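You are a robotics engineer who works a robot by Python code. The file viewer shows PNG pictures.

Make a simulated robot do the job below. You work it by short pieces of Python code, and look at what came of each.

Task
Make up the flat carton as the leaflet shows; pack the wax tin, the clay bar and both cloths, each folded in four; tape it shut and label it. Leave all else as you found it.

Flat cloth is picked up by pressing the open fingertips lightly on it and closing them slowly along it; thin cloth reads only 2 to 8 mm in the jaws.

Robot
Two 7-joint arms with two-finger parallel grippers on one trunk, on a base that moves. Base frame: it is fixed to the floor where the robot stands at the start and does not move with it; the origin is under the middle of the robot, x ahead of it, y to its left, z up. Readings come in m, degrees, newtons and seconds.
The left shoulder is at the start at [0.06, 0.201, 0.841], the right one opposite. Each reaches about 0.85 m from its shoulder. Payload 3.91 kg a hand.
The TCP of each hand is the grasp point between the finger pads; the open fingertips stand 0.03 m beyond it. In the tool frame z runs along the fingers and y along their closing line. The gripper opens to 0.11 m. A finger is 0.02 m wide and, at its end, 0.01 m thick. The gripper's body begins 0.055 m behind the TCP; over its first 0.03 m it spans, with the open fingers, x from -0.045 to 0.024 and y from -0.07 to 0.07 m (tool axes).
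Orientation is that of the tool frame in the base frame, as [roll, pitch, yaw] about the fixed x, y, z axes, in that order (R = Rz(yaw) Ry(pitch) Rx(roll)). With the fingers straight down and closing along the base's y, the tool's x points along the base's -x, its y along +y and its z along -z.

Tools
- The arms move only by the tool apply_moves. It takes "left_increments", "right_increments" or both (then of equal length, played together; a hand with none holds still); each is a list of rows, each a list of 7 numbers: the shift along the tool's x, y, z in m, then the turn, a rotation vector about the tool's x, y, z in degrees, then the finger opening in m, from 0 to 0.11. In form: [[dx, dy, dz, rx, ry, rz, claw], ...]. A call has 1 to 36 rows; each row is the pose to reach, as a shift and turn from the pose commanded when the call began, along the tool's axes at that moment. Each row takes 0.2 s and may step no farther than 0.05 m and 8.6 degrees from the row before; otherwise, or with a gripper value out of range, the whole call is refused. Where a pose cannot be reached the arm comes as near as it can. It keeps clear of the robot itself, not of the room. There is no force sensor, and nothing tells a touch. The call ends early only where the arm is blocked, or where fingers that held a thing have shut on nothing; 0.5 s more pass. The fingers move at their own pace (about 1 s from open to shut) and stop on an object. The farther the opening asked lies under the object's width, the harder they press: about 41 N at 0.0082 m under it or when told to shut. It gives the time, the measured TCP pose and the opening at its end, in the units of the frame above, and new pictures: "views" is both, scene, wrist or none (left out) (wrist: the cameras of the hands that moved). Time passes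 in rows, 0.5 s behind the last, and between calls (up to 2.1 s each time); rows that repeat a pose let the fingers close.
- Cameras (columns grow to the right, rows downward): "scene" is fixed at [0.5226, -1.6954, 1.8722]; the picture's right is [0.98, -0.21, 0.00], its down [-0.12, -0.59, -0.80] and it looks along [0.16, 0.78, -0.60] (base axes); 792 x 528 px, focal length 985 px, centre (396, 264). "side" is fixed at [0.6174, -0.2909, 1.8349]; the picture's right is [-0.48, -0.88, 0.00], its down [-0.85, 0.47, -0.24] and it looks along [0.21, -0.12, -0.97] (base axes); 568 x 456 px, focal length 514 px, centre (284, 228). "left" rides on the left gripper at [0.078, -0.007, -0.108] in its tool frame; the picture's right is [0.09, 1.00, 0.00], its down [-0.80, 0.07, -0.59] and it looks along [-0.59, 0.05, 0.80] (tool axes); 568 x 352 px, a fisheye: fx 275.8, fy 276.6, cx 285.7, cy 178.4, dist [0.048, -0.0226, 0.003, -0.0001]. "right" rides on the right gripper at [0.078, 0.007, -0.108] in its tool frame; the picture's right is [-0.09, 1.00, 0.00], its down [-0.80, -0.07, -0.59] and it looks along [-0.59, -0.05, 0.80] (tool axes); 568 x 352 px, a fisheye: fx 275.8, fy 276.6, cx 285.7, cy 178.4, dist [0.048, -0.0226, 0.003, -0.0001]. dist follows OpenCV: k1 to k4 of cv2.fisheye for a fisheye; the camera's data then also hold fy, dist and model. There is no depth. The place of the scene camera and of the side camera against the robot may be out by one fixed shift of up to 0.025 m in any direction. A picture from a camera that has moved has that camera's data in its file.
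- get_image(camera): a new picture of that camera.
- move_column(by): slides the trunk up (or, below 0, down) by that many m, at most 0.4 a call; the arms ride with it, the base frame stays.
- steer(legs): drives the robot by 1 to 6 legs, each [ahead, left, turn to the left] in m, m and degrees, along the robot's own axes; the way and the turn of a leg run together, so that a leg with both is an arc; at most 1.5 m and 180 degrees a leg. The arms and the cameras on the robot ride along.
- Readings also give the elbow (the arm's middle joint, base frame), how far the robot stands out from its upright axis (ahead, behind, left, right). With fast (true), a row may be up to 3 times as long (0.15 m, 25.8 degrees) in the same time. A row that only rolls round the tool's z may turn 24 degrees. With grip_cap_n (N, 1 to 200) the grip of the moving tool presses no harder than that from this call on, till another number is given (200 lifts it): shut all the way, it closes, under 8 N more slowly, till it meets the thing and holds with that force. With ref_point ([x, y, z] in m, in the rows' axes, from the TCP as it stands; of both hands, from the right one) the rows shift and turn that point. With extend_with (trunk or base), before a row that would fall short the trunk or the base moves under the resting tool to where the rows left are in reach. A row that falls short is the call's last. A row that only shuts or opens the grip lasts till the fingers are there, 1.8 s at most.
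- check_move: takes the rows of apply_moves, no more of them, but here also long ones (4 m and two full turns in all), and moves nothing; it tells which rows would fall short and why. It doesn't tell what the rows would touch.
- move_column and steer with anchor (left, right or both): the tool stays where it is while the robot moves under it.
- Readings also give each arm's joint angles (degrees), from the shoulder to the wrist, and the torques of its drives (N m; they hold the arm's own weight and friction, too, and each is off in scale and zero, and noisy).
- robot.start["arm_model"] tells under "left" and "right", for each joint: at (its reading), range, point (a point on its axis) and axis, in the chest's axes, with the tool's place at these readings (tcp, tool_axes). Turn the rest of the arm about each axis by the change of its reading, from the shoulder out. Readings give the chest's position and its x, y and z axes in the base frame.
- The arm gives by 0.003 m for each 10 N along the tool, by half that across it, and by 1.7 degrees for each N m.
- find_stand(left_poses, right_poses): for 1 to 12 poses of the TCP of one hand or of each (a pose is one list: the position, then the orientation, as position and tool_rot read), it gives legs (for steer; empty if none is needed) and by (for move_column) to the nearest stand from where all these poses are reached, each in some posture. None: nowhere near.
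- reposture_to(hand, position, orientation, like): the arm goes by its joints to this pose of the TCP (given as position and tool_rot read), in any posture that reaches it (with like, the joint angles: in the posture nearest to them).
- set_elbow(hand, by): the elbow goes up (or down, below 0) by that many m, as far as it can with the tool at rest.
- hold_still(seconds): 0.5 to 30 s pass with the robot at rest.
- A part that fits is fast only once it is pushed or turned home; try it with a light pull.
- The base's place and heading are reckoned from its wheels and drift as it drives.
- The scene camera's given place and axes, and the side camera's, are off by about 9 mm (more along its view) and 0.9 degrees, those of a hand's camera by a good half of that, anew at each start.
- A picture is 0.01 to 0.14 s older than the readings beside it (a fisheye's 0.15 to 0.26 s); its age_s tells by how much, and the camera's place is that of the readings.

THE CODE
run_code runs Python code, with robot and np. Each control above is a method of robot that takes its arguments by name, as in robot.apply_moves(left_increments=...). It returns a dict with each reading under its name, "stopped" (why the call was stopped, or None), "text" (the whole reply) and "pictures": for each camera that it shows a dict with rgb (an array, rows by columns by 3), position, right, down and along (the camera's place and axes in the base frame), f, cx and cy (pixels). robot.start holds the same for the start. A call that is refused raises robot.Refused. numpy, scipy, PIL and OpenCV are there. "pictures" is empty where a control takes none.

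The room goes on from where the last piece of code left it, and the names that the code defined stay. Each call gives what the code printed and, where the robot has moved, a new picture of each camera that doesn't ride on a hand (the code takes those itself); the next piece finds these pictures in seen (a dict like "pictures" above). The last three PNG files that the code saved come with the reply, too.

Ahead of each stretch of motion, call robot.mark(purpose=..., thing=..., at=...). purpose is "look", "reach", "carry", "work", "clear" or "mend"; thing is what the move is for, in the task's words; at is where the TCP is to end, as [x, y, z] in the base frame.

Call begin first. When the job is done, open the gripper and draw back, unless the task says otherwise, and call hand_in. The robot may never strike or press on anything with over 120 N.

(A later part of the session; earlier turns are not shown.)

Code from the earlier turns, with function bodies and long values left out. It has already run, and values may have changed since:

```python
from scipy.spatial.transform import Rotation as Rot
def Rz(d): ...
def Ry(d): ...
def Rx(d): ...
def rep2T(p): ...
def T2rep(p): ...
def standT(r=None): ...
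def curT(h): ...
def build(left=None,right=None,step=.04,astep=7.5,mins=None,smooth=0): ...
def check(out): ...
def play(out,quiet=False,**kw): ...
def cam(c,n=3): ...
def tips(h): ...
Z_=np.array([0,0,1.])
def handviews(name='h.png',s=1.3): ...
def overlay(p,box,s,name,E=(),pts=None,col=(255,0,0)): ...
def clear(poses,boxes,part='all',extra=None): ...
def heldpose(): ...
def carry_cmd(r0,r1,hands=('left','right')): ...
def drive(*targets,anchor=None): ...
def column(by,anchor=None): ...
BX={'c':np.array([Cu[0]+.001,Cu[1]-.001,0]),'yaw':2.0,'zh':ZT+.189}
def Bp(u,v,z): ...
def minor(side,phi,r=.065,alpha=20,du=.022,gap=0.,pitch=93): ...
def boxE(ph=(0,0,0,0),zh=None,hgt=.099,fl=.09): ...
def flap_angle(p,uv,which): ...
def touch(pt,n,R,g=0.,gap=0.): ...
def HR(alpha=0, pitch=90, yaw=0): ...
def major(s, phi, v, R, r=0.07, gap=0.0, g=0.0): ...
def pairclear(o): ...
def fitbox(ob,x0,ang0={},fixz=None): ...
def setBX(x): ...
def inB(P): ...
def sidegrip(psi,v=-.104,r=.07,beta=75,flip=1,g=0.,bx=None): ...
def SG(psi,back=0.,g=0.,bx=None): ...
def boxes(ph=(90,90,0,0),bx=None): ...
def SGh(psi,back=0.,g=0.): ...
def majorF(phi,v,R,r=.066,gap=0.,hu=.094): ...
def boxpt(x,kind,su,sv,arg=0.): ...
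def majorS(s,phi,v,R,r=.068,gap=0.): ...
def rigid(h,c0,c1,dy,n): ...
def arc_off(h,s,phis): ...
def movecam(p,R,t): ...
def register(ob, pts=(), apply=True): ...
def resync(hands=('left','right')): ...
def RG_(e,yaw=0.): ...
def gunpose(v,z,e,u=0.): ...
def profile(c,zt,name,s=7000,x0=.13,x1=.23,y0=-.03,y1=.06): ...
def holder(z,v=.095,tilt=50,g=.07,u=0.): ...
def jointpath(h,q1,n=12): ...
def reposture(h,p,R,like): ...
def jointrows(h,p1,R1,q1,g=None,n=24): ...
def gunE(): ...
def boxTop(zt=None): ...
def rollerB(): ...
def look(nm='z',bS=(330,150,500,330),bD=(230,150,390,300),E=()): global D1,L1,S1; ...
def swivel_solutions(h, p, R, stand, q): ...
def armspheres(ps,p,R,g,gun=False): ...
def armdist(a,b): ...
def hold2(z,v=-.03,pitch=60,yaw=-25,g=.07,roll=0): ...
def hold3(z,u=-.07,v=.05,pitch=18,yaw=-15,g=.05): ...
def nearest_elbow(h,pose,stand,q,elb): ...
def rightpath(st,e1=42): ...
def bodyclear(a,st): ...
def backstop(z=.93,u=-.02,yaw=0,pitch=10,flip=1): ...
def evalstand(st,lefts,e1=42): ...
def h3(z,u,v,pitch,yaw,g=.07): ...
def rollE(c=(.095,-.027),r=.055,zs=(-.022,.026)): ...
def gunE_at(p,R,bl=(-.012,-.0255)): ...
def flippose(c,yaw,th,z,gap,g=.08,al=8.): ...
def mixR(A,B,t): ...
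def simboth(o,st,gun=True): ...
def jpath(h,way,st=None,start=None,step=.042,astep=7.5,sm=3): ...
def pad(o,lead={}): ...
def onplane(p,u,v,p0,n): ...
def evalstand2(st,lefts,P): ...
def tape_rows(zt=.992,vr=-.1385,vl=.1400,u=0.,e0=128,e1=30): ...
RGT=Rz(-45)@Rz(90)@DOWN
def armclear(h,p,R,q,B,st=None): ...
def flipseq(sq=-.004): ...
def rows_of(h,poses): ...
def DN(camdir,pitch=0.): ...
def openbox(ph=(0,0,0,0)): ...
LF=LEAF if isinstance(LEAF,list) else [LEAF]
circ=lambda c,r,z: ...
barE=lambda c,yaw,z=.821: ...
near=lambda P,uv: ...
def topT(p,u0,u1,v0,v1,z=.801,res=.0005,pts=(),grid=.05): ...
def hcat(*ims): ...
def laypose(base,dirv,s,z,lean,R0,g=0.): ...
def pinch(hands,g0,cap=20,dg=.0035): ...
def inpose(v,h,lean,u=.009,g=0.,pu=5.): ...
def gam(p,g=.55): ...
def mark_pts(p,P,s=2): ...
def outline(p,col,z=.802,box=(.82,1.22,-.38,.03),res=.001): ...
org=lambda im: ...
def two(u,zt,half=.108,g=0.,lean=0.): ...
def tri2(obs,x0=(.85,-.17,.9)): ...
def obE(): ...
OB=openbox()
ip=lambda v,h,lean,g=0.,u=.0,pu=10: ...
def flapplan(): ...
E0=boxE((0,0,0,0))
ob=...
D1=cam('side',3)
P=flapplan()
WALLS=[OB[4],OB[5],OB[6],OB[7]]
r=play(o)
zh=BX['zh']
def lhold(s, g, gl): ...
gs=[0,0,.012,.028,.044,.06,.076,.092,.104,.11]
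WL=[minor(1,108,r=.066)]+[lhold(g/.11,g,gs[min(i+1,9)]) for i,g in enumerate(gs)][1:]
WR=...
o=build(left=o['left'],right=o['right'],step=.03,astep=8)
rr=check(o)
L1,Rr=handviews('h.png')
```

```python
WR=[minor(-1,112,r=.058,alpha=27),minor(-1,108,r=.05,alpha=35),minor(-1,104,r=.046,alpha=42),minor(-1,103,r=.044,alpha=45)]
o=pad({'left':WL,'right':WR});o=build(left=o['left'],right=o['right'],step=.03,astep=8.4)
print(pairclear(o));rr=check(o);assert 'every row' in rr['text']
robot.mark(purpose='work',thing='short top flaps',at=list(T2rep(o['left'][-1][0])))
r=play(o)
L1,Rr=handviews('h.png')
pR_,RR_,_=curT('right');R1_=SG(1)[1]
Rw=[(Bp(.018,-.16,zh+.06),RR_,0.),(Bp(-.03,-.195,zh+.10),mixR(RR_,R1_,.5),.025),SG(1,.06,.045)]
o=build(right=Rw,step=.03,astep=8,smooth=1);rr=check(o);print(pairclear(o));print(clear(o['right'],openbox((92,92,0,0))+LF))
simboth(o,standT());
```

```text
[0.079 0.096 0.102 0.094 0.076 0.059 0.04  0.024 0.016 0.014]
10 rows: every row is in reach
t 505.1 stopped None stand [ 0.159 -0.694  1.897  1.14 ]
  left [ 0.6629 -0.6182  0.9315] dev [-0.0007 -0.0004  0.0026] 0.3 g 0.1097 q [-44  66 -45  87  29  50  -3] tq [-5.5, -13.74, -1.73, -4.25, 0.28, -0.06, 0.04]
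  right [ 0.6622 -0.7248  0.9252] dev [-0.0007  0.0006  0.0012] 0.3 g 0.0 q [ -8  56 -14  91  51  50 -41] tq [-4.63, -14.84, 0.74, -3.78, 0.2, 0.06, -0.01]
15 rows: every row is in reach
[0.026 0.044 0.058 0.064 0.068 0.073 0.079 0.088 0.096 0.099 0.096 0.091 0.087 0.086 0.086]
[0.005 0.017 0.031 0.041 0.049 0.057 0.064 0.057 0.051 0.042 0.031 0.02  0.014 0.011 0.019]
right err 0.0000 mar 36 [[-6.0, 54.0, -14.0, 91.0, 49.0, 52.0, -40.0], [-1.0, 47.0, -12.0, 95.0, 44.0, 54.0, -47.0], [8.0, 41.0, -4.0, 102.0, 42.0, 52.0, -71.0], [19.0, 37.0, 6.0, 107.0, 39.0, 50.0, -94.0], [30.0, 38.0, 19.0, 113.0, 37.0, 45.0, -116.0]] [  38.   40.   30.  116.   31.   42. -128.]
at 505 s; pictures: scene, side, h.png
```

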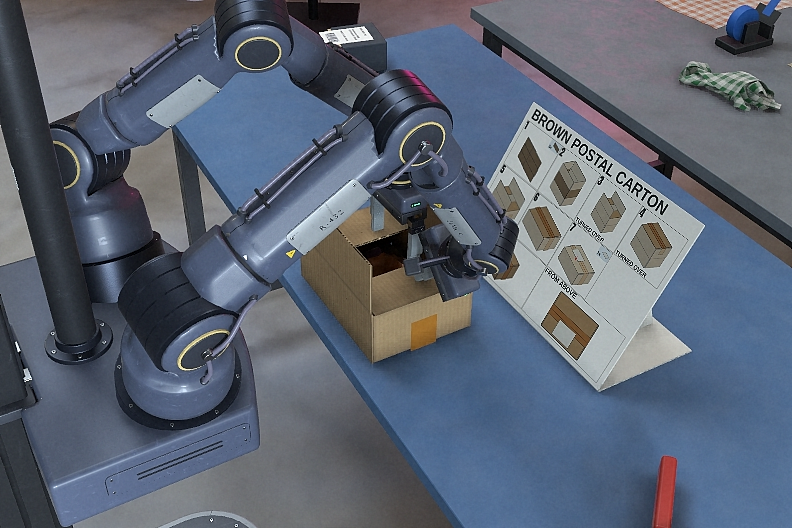

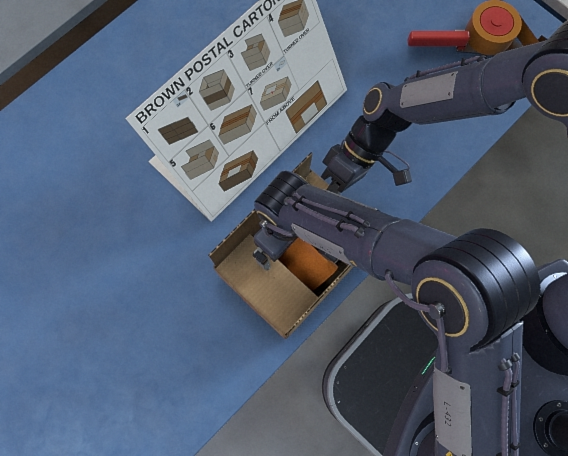

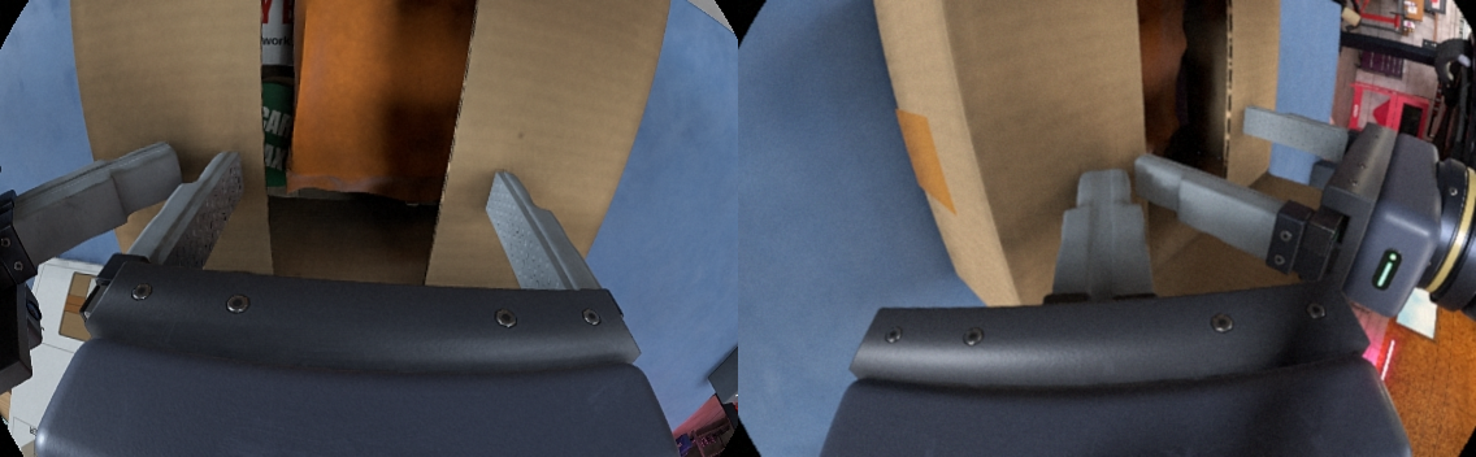

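```python
BX['c']=BX['c']+np.array([0.0005,-.005,0])
Rw=[(Bp(.018,-.16,zh+.06),RR_,0.),(Bp(-.04,-.205,zh+.105),mixR(RR_,R1_,.55),.025),SG(1,.066,.045)]
o=build(right=Rw,step=.03,astep=8,smooth=1);rr=check(o);cl=clear(o['right'],openbox((92,92,0,0))+LF);print(cl);assert 'every row' in rr['text'] and cl[2:].min()>.012
robot.mark(purpose='reach',thing='near long top flap',at=list(T2rep(SG(1)[0])))
r=play(o)
Rr=cam('right',3);D1=cam('side',4);L1=cam('left',2)
E1=boxE((92,92,0,0))
overlay(Rr,(100,0,480,260),3,'a.png',E1);overlay(D1,(190,130,410,360),4.5,'b.png',E1);overlay(L1,(0,0,568,352),2,'c.png',E1)
```

```text
16 rows: every row is in reach
[0.005 0.017 0.03  0.042 0.05  0.058 0.065 0.059 0.056 0.053 0.046 0.035 0.026 0.021 0.018 0.021]
t 509.3 stopped None stand [ 0.159 -0.694  1.897  1.141]
  left [ 0.6628 -0.6185  0.932 ] dev [-0.0007 -0.0007  0.0031] 0.2 g 0.1097 q [-44  65 -45  87  29  50  -3] tq [-5.74, -12.82, -1.96, -4.38, 0.16, -0.06, 0.13]
  right [ 0.5523 -0.7901  1.0088] dev [-0.0009  0.0014 -0.0001] 0.2 g 0.0445 q [  20   35    6  117   48   51 -142] tq [-3.82, -12.04, 2.94, -2.75, 0.43, 0.75, 0.05]
at 509 s; pictures: scene, side, a.png, b.png, c.png
```

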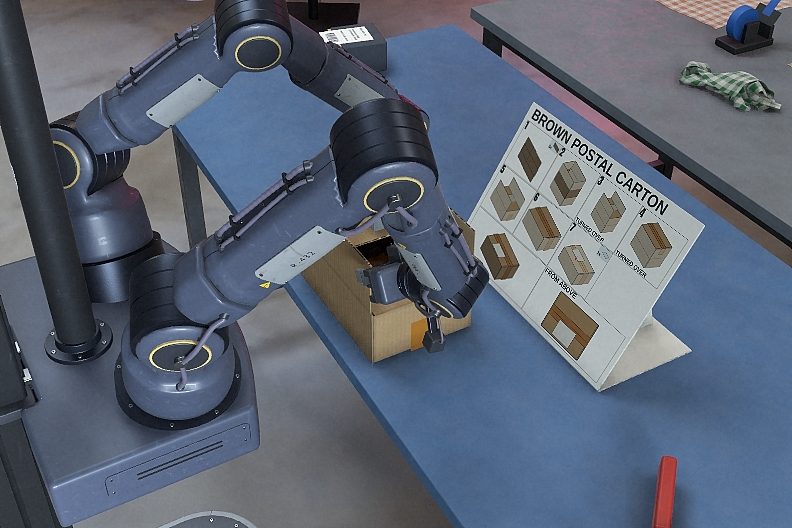

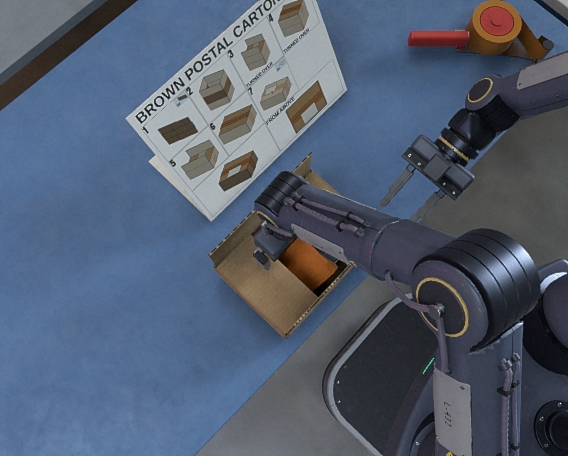

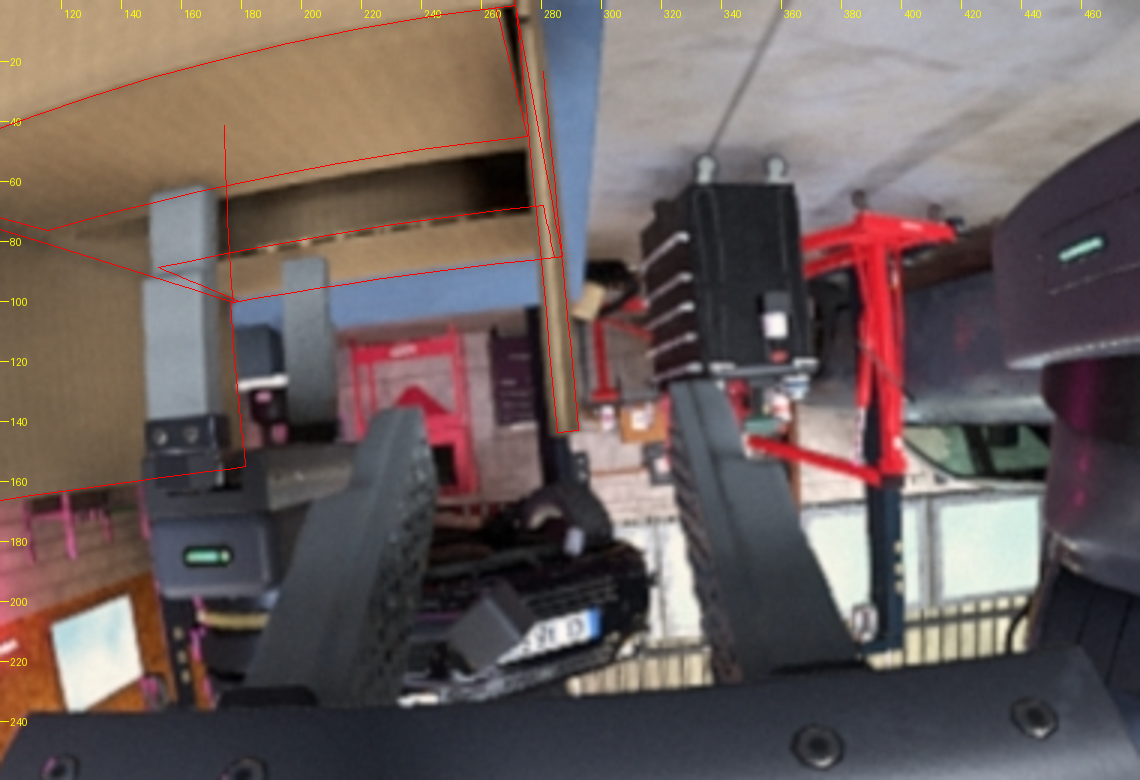

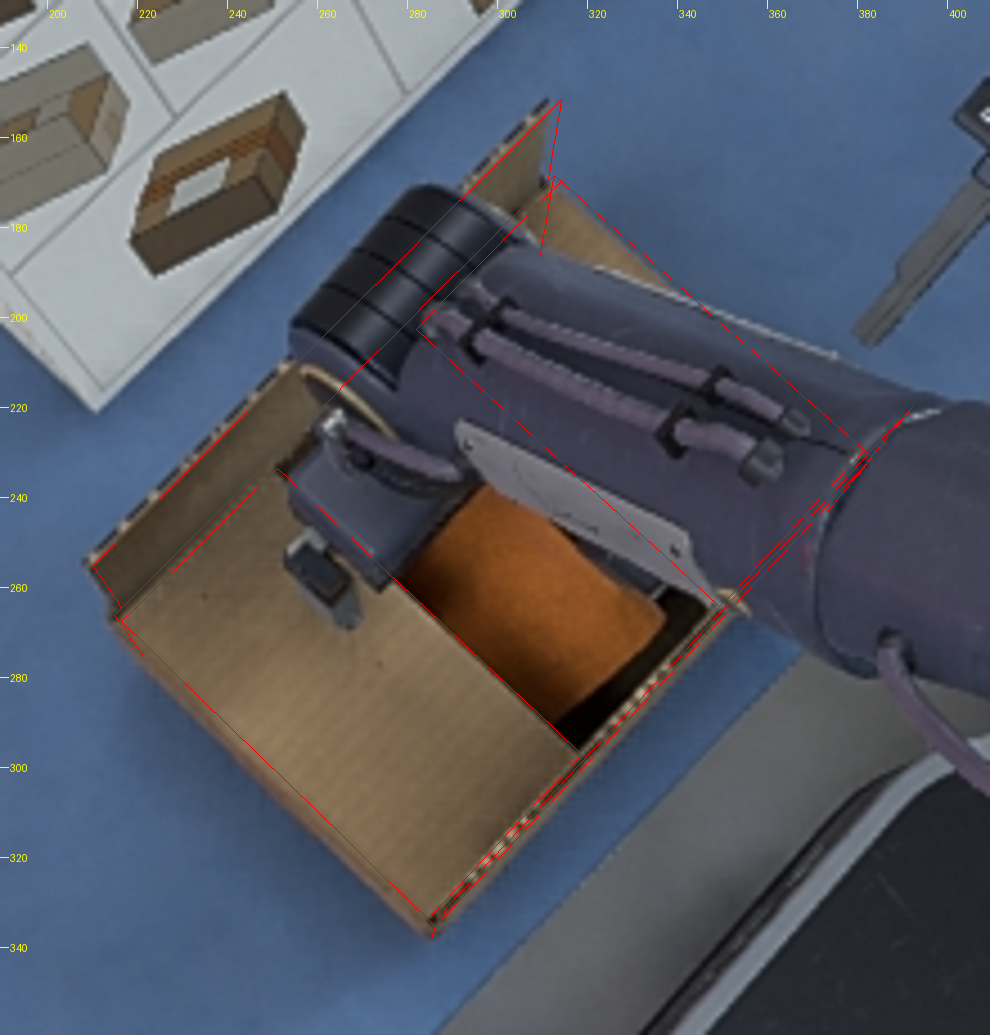

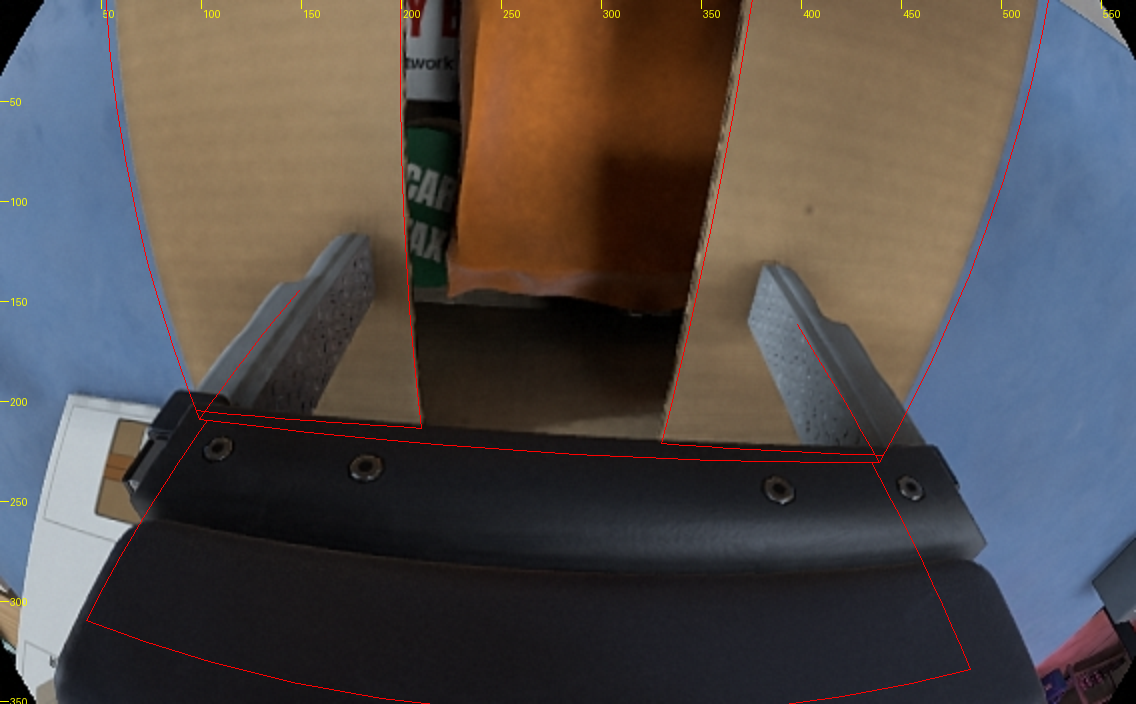

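```python
o=build(right=[SG(1,0,.03),SG(1,0,0.)],step=.025);rr=check(o);assert 'every row' in rr['text']
r=play(o,grip_cap_n=40)
o=build(right=[SGh(p) for p in np.linspace(8,62,9)]);rr=check(o);print(pairclear(o));assert 'every row' in rr['text']
robot.mark(purpose='work',thing='near long top flap',at=list(T2rep(SGh(62)[0])))
r=play(o)
Rr=cam('right',2);D1=cam('side',4);L1=cam('left',2);S1=cam('scene',3)
E1=boxE((92,92,62,0))
overlay(D1,(190,130,410,360),4.5,'b.png',E1);overlay(L1,(0,0,568,352),2,'c.png',E1)
```

```text
4 rows: every row is in reach
t 511.2 stopped None stand [ 0.159 -0.694  1.897  1.141]
  left [ 0.6628 -0.6186  0.932 ] dev [-0.0007 -0.0008  0.0031] 0.2 g 0.1097 q [-44  65 -45  87  29  50  -3] tq [-5.46, -12.92, -2.01, -4.39, 0.12, -0.04, 0.1]
  right [ 0.5498 -0.7336  0.9763] dev [-0.0014  0.0007  0.0004] 0.4 g 0.0029 q [  17   44   11  118   55   40 -148] tq [-4.19, -12.96, 3.19, -2.86, 0.34, 0.82, -0.01]
9 rows: every row is in reach
[0.075 0.069 0.063 0.059 0.056 0.055 0.05  0.047 0.045]
t 513.4 stopped None stand [ 0.159 -0.694  1.897  1.141]
  left [ 0.6627 -0.6189  0.9319] dev [-0.0008 -0.0011  0.003 ] 0.3 g 0.1097 q [-44  65 -45  87  29  50  -3] tq [-5.3, -13.11, -2.07, -4.24, 0.12, -0.28, 0.07]
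  right [ 0.613  -0.7326  0.9387] dev [0.0004 0.0001 0.0005] 0.6 g 0.0029 q [  7  68  -3  79  44  84 -81] tq [-6.26, -15.41, 3.09, -1.38, 0.5, 1.01, 0.15]
at 513 s; pictures: scene, side, b.png, c.png
```

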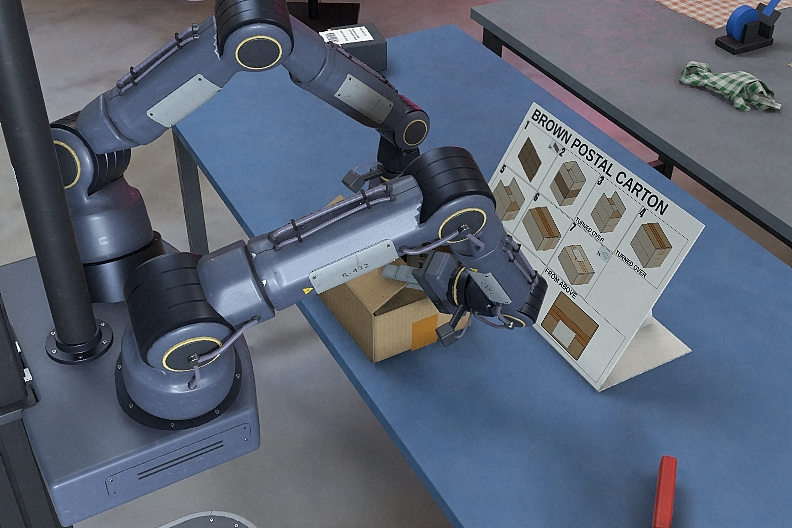

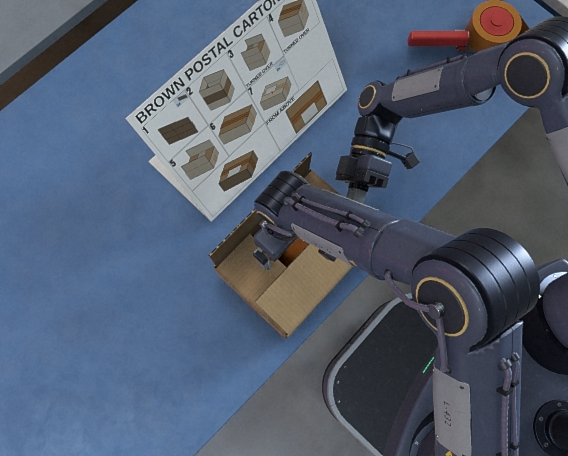

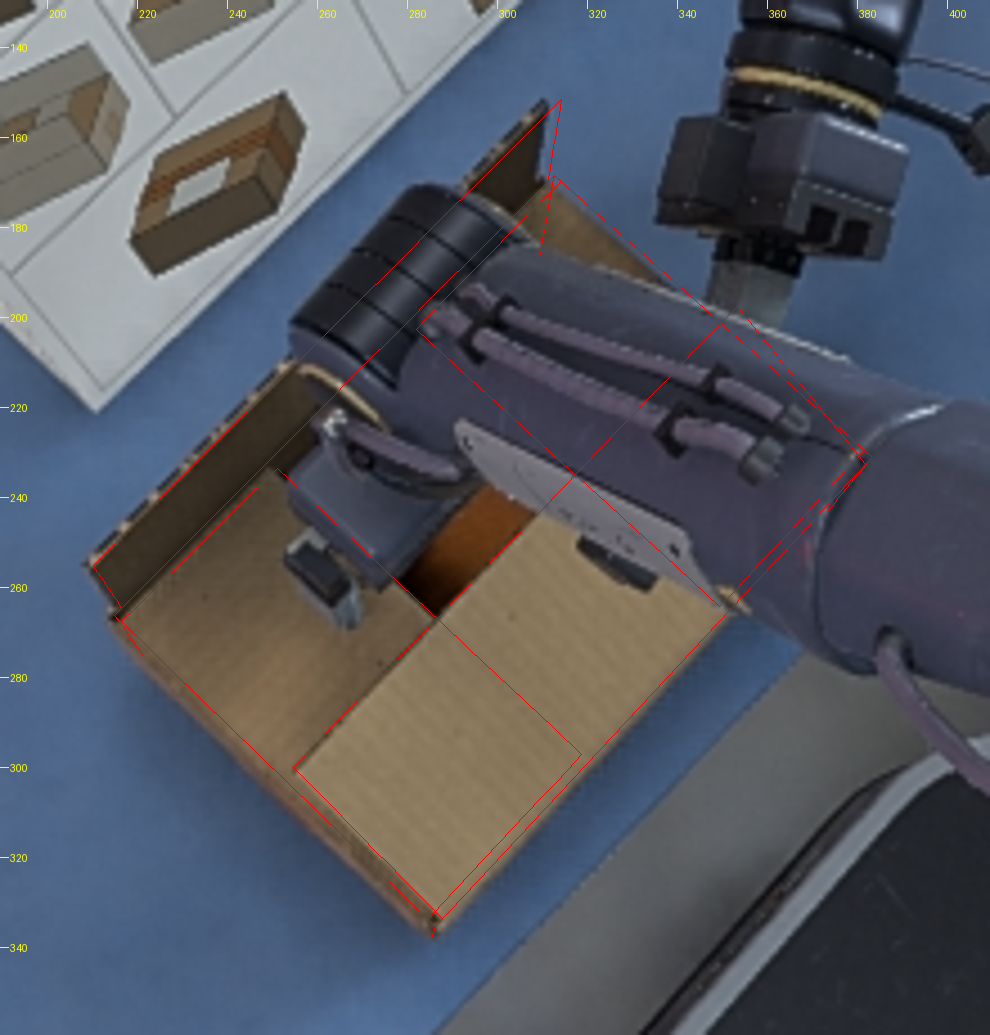

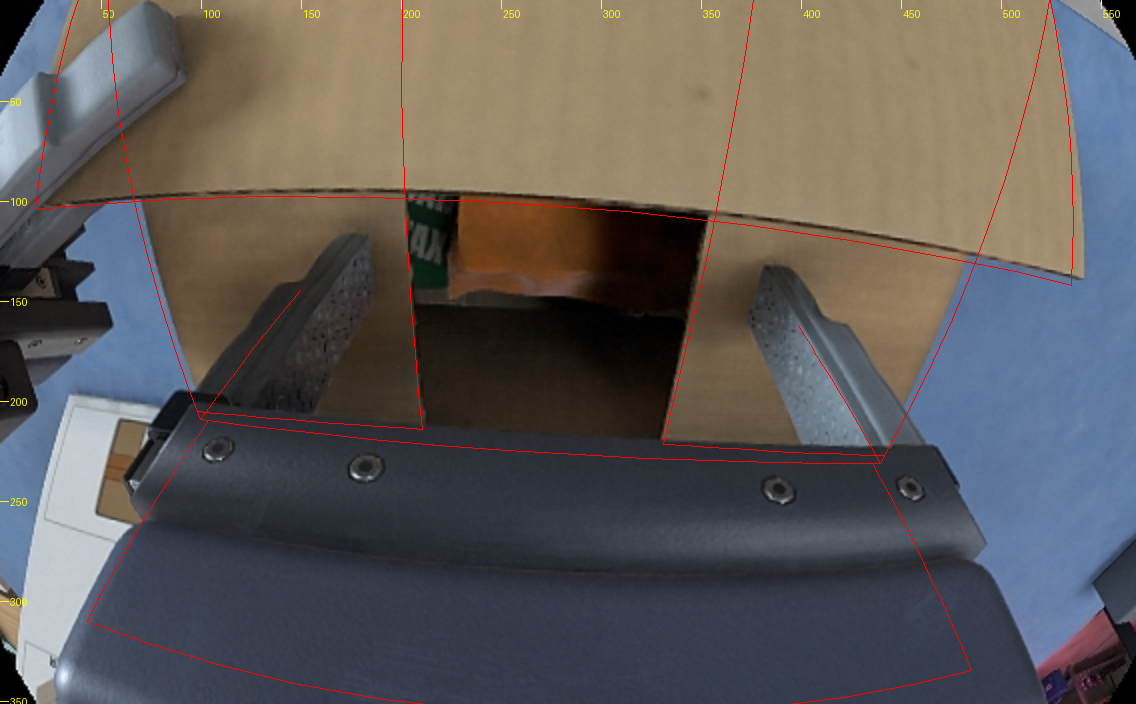

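```python
zh=BX['zh'];Rf=HR(16,85);vF=-.035
Lw=[(Bp(.028,.004,zh+.075),HR(0,90),.09),(Bp(.04,-.005,zh+.138),HR(6,86),.035),(Bp(.125,vF+.008,zh+.138),HR(16,83),0.)]
Lw2=[majorF(0,vF,Rf,gap=.018)]+[majorF(p,vF,Rf) for p in range(0,91,10)]
o=build(Lw+Lw2,None,step=.03,mins=[2,2,3,2,2]+[1]*9);rr=check(o);print(pairclear(o));B2=openbox((90,90,62,0));print(clear(o['left'],[B2[5],B2[7]]+LF));print(clear(o['left'],[B2[5]]))
simboth(pad({'left':o['left'],'right':[curT('right')]}),standT(),gun=False);
```

```text
21 rows: every row is in reach
[0.05  0.057 0.073 0.089 0.104 0.107 0.118 0.131 0.123 0.116 0.111 0.107 0.103 0.099 0.095 0.089 0.081 0.072 0.063 0.058 0.056]
[ 0.025  0.03   0.041  0.043  0.041  0.018  0.014  0.03   0.023  0.019  0.01   0.001  0.006 -0.001  0.009  0.02   0.03   0.037  0.031  0.025  0.023]
[0.029 0.03  0.041 0.057 0.076 0.095 0.119 0.145 0.135 0.127 0.118 0.11  0.099 0.088 0.076 0.064 0.052 0.043 0.035 0.03  0.026]
left err 0.0000 mar 55 [[-45.0, 63.0, -46.0, 86.0, 27.0, 51.0, -2.0], [-42.0, 53.0, -41.0, 80.0, 24.0, 55.0, 0.0], [-31.0, 59.0, -31.0, 70.0, 27.0, 54.0, -2.0], [-33.0, 53.0, -29.0, 85.0, 25.0, 45.0, -2.0], [-31.0, 54.0, -24.0, 94.0, 26.0, 34.0, -5.0]] [-31.  54. -24.  94.  26.  34.  -5.]
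right err 0.0000 mar 31 [[9.0, 69.0, -1.0, 77.0, 42.0, 84.0, -79.0], [15.0, 69.0, 9.0, 77.0, 34.0, 80.0, -74.0], [20.0, 70.0, 16.0, 77.0, 28.0, 77.0, -70.0], [23.0, 71.0, 21.0, 77.0, 23.0, 76.0, -68.0], [24.0, 72.0, 24.0, 77.0, 20.0, 75.0, -65.0]] [ 24.  72.  24.  77.  20.  75. -65.]
arms [0.04, 0.047, 0.063, 0.079, 0.094, 0.097, 0.108, 0.121, 0.113, 0.106, 0.101, 0.097, 0.093, 0.089, 0.085, 0.079, 0.071, 0.062, 0.053, 0.048, 0.046]
at 513 s; pictures: scene, side
```

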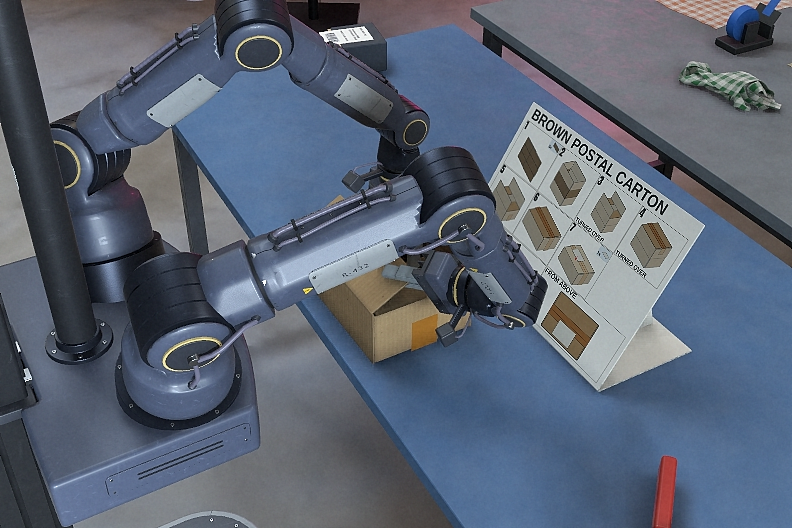

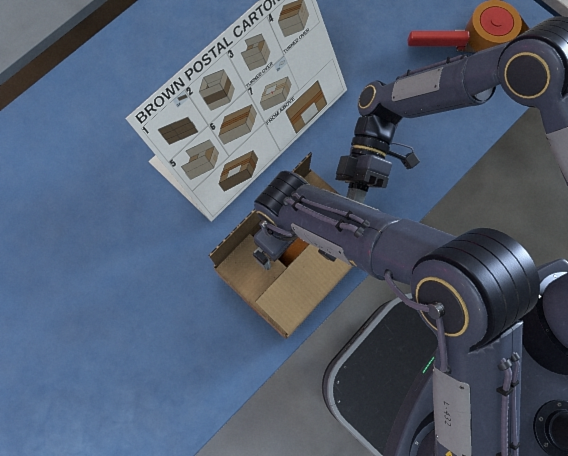

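```python
robot.mark(purpose='reach',thing='far long top flap',at=list(T2rep(Lw2[0][0])))
play({'left':o['left'][:10]},quiet=True)
robot.mark(purpose='work',thing='far long top flap',at=list(T2rep(Lw2[-1][0])))
r=play({'left':o['left'][10:]})
Rr=cam('right',2);D1=cam('side',4);L1=cam('left',2);S1=cam('scene',3)
E1=boxE((90,90,62,90))
overlay(D1,(190,130,410,360),4.5,'b.png',E1);overlay(L1,(0,0,568,352),2,'c.png',E1)
```

```text
t 518.8 stopped None stand [ 0.159 -0.694  1.897  1.141]
  left [ 0.6626 -0.6507  0.9441] dev [-0.0005 -0.0011  0.0044] 0.4 g 0.0 q [-39  57 -36  95  42  38 -16] tq [-4.51, -10.64, -0.8, -3.41, -0.01, 0.12, 0.13]
  right [ 0.6097 -0.7312  0.9381] dev [-0.0029  0.0015 -0.0001] 0.8 g 0.0029 q [  7  68  -3  79  44  84 -81] tq [-5.09, -18.08, 2.75, -4.22, 1.5, 0.35, 0.12]
at 519 s; pictures: scene, side, b.png, c.png
```

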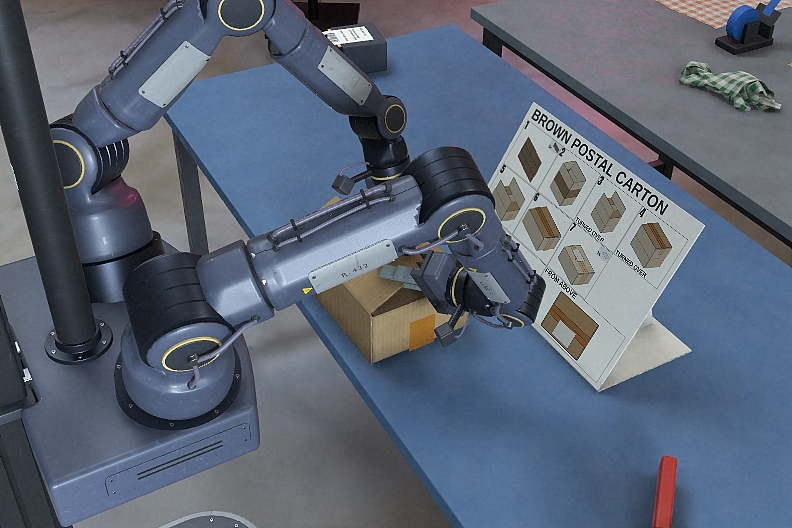

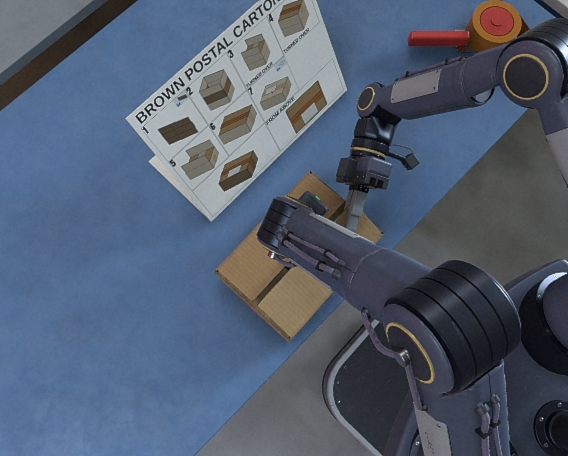

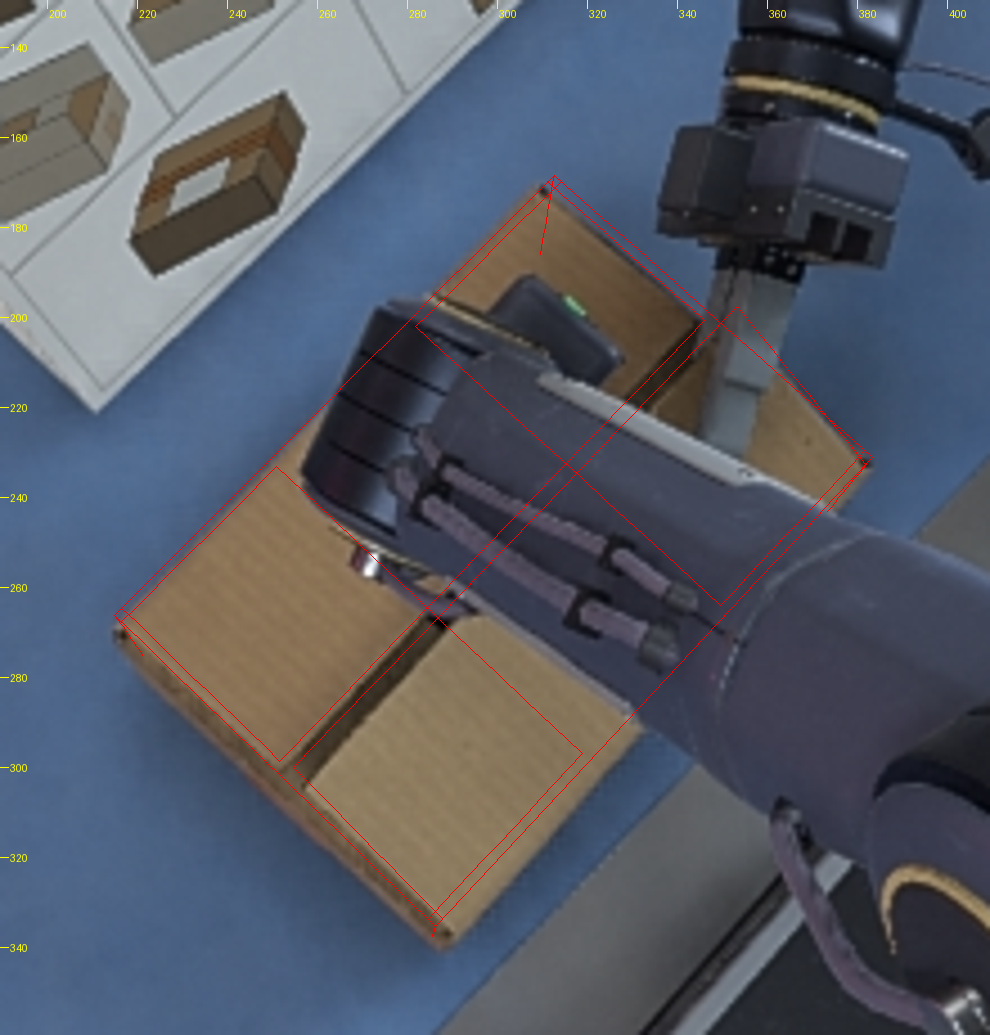

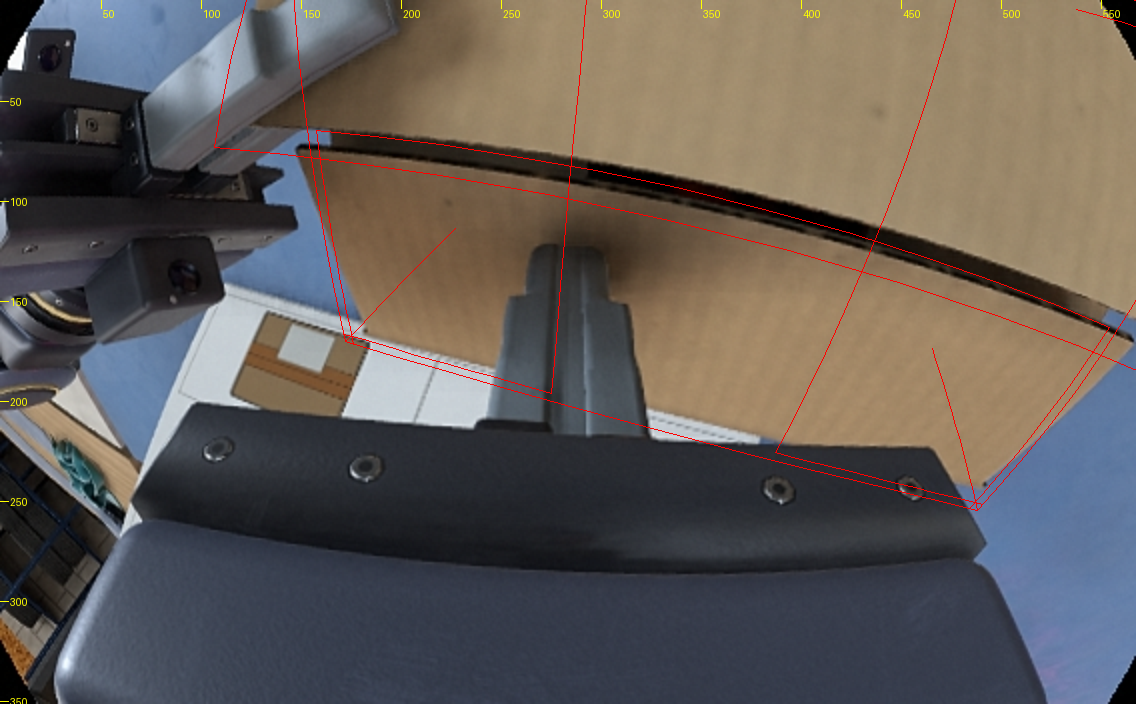

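```python
Rel=[SGh(56,0,.02),SGh(48,0,.04),SGh(42,0,.05),SGh(42,.07,.05)]
BXold=dict(BX);BX['c']=np.array([.632,-.6205,0]);BX['yaw']=2.4
Rm=Rz(BX['yaw'])@Rx(42)@Ry(-4)@DN(245)
print(np.degrees(Rot.from_matrix(Rm@Rel[-1][1].T).magnitude()),np.degrees(Rot.from_matrix(Rm@RGT.T).magnitude()))
vP=-.10
Pr=[(Bp(-.075,-.19,zh+.11),mixR(Rel[-1][1],Rm,.7),.01),majorS(-1,32,vP,Rm,gap=.018)]+[majorS(-1,p,vP,Rm) for p in(34,43,52,61,70,80,90)]
o=build(right=Rel+Pr,step=.028,astep=8,mins=[2,1,1,3,2,2,2]+[1]*6);rr=check(o);print(pairclear(o));B2=openbox((90,90,34,90));print(clear(o['right'],B2+LF))
simboth(pad({'right':o['right'],'left':[curT('left')]}),standT(),gun=False);
overlay(L1,(0,0,568,352),2,'c.png',boxE((90,90,62,90)))
```

```text
34.85496862159632 46.82385974803994
22 rows: every row is in reach
[0.055 0.054 0.051 0.05  0.061 0.064 0.072 0.077 0.083 0.092 0.103 0.088 0.077 0.071 0.064 0.059 0.055 0.053 0.055 0.057 0.051 0.048]
[ 0.007 -0.001 -0.001  0.009  0.009  0.01   0.022  0.025  0.026  0.033  0.044  0.027  0.023  0.023  0.012  0.002  0.    -0.001 -0.001  0.002  0.002
  0.004]
right err 0.0000 mar 32 [[9.0, 67.0, -1.0, 79.0, 42.0, 82.0, -82.0], [19.0, 57.0, 10.0, 86.0, 31.0, 73.0, -90.0], [25.0, 33.0, 16.0, 111.0, 25.0, 49.0, -93.0], [17.0, 37.0, 21.0, 117.0, 22.0, 26.0, -84.0], [19.0, 47.0, 22.0, 109.0, 14.0, 25.0, -81.0]] [ 20.  49.  23. 108.  13.  24. -81.]
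left err 0.0000 mar 58 [[-38.0, 58.0, -35.0, 94.0, 41.0, 38.0, -16.0], [-36.0, 57.0, -32.0, 94.0, 37.0, 37.0, -13.0], [-35.0, 56.0, -30.0, 94.0, 34.0, 36.0, -11.0], [-34.0, 56.0, -28.0, 94.0, 32.0, 35.0, -10.0], [-33.0, 55.0, -27.0, 94.0, 30.0, 34.0, -8.0]] [-33.  55. -26.  94.  29.  34.  -8.]
arms [0.045, 0.044, 0.041, 0.04, 0.051, 0.054, 0.062, 0.067, 0.073, 0.082, 0.093, 0.078, 0.067, 0.061, 0.054, 0.049, 0.045, 0.043, 0.045, 0.047, 0.041, 0.038]
at 519 s; pictures: scene, side, c.png
```

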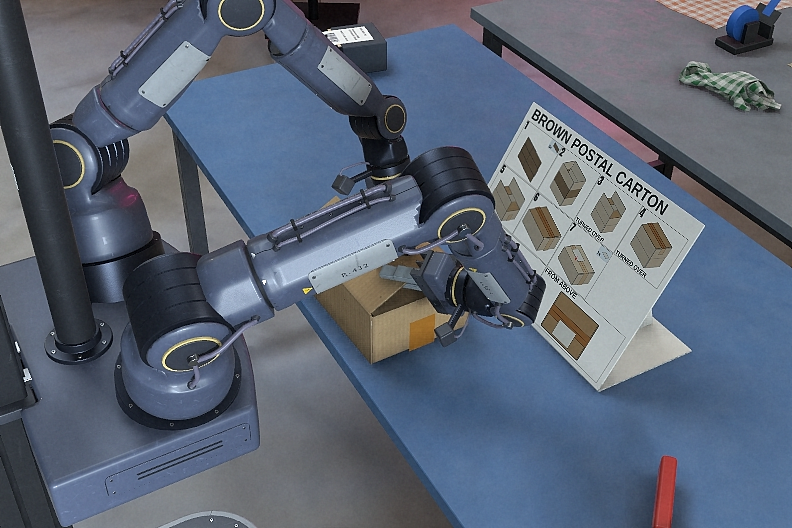

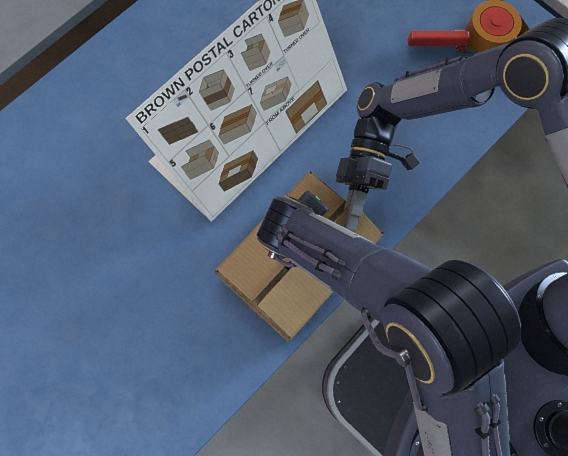

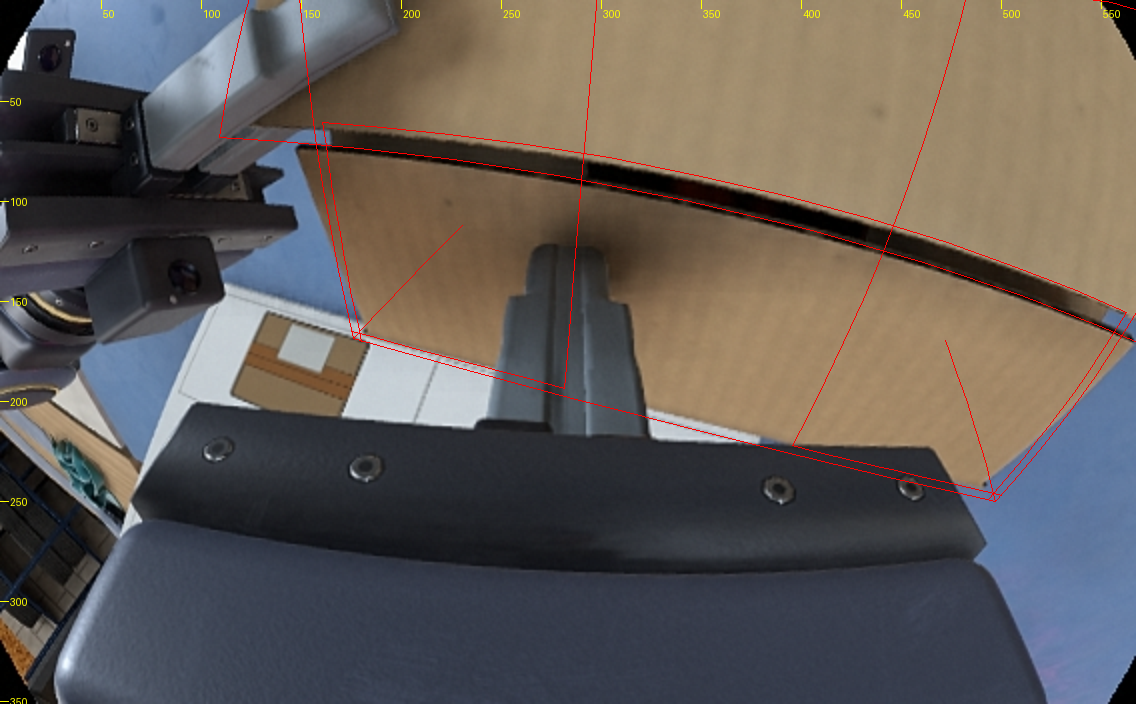

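```python
o=build(right=Rel,step=.028,astep=8,mins=[2,1,1,3])
robot.mark(purpose='clear',thing='near long top flap',at=list(T2rep(Rel[-1][0])))
r=play(o)
D1=cam('side',4);L1=cam('left',2);S1=cam('scene',3);Rr=cam('right',2)
E1=boxE((90,90,33,90))
overlay(D1,(190,130,410,360),4.5,'b.png',E1);overlay(Rr,(0,0,568,352),2,'c.png',E1)
```

```text
t 520.7 stopped None stand [ 0.159 -0.694  1.897  1.14 ]
  left [ 0.6628 -0.6506  0.9439] dev [-0.0003 -0.001   0.0042] 0.3 g 0.0 q [-39  57 -36  95  41  38 -16] tq [-5.09, -11.22, -1.02, -3.21, 0.01, 0.19, 0.13]
  right [ 0.6217 -0.7925  0.984 ] dev [-0.0007  0.0006  0.0003] 0.3 g 0.0502 q [ 11  55  -4  85  40  80 -96] tq [-5.64, -15.91, 2.57, -3.51, 0.66, 0.87, 0.0]
at 521 s; pictures: scene, side, b.png, c.png
```

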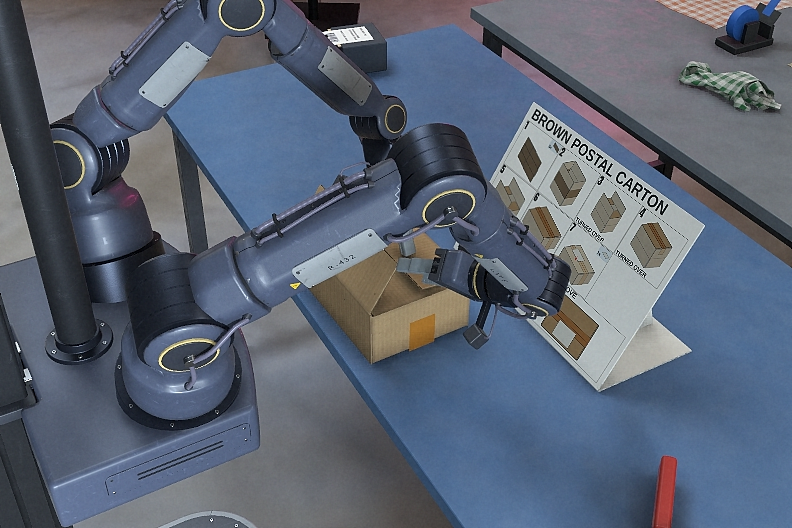

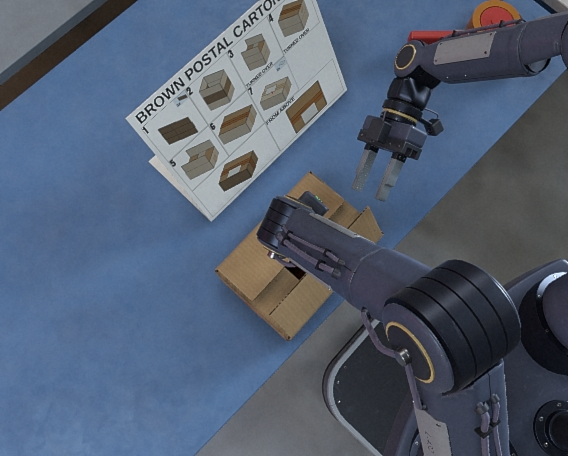

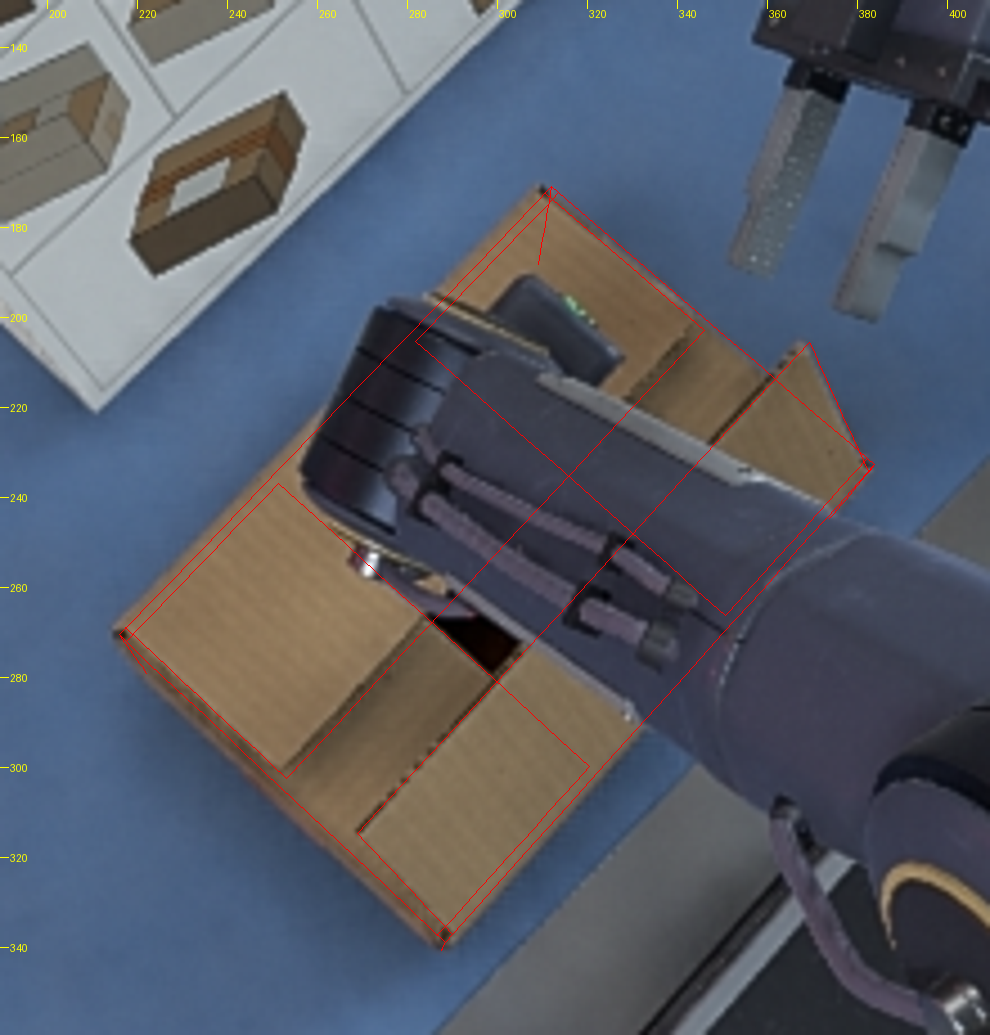

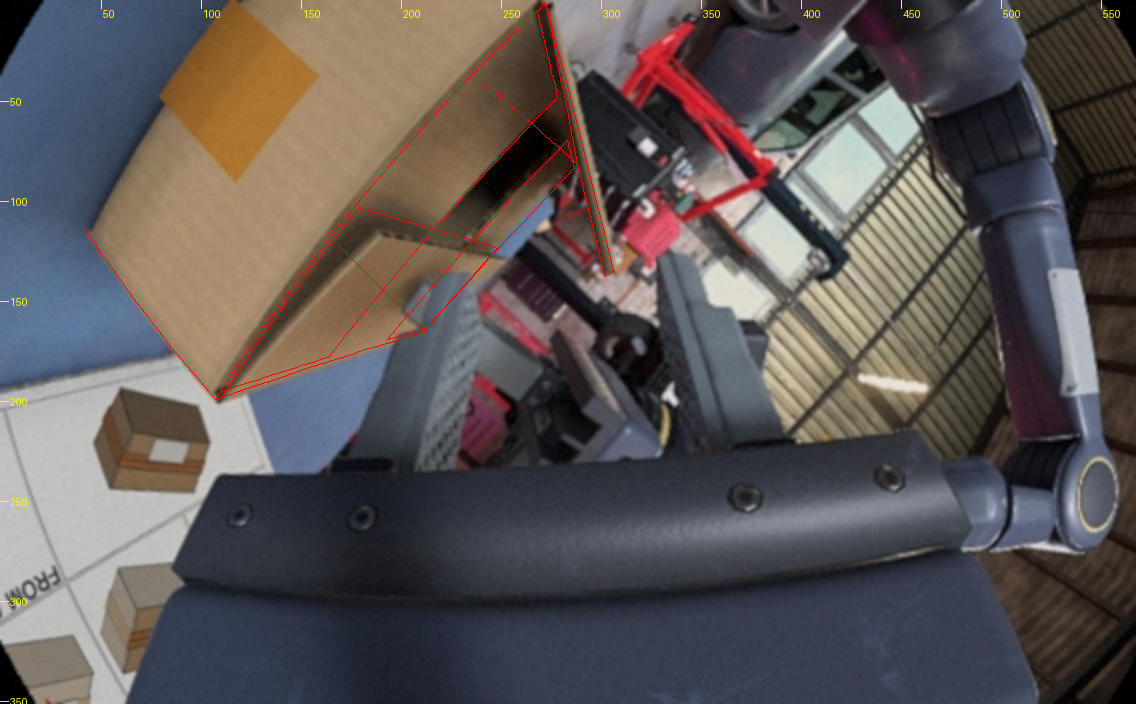

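```python
pl,Rl,_=curT('left')
Pr[-1]=majorS(-1,92,vP,Rm)
o=build(right=Pr,step=.028,astep=8,mins=[2,2,2]+[1]*6);o['left']=[(pl-Z_*.005*min(1,(i+1)/4),Rl,0.) for i in range(len(o['right']))]
rr=check(o);print(pairclear(o));assert 'every row' in rr['text']
robot.mark(purpose='work',thing='long top flaps',at=list(T2rep(Pr[-1][0])))
r=play(o)
D1=cam('side',4);L1=cam('left',2);S1=cam('scene',3);Rr=cam('right',2)
E1=boxTop(.907)
overlay(D1,(190,130,410,360),4.5,'b.png',E1);overlay(Rr,(0,0,568,352),2,'c.png',E1);overlay(L1,(0,0,568,352),2,'a.png',E1)
print(inB(tips('left')).min(0),inB(tips('right')).min(0))
```

```text
15 rows: every row is in reach
[0.077 0.083 0.091 0.102 0.087 0.076 0.07  0.063 0.057 0.052 0.051 0.052 0.056 0.053 0.048]
t 524.0 stopped None stand [ 0.159 -0.694  1.897  1.141]
  left [ 0.6632 -0.6507  0.9386] dev [ 0.0001 -0.0011  0.0039] 0.3 g 0.0 q [-38  57 -35  95  42  37 -17] tq [-5.38, -11.27, -0.51, -2.55, 0.01, 0.52, 0.11]
  right [ 0.6094 -0.7405  0.9378] dev [-0.0024  0.001   0.001 ] 0.7 g 0.0 q [   2   46    0  109   48   31 -110] tq [-3.77, -13.65, 2.11, -4.88, 0.52, -0.59, -0.08]
[ 0.0224 -0.0486  0.0036] [-0.0382 -0.1084  0.0042]
at 524 s; pictures: scene, side, b.png, c.png, a.png
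```

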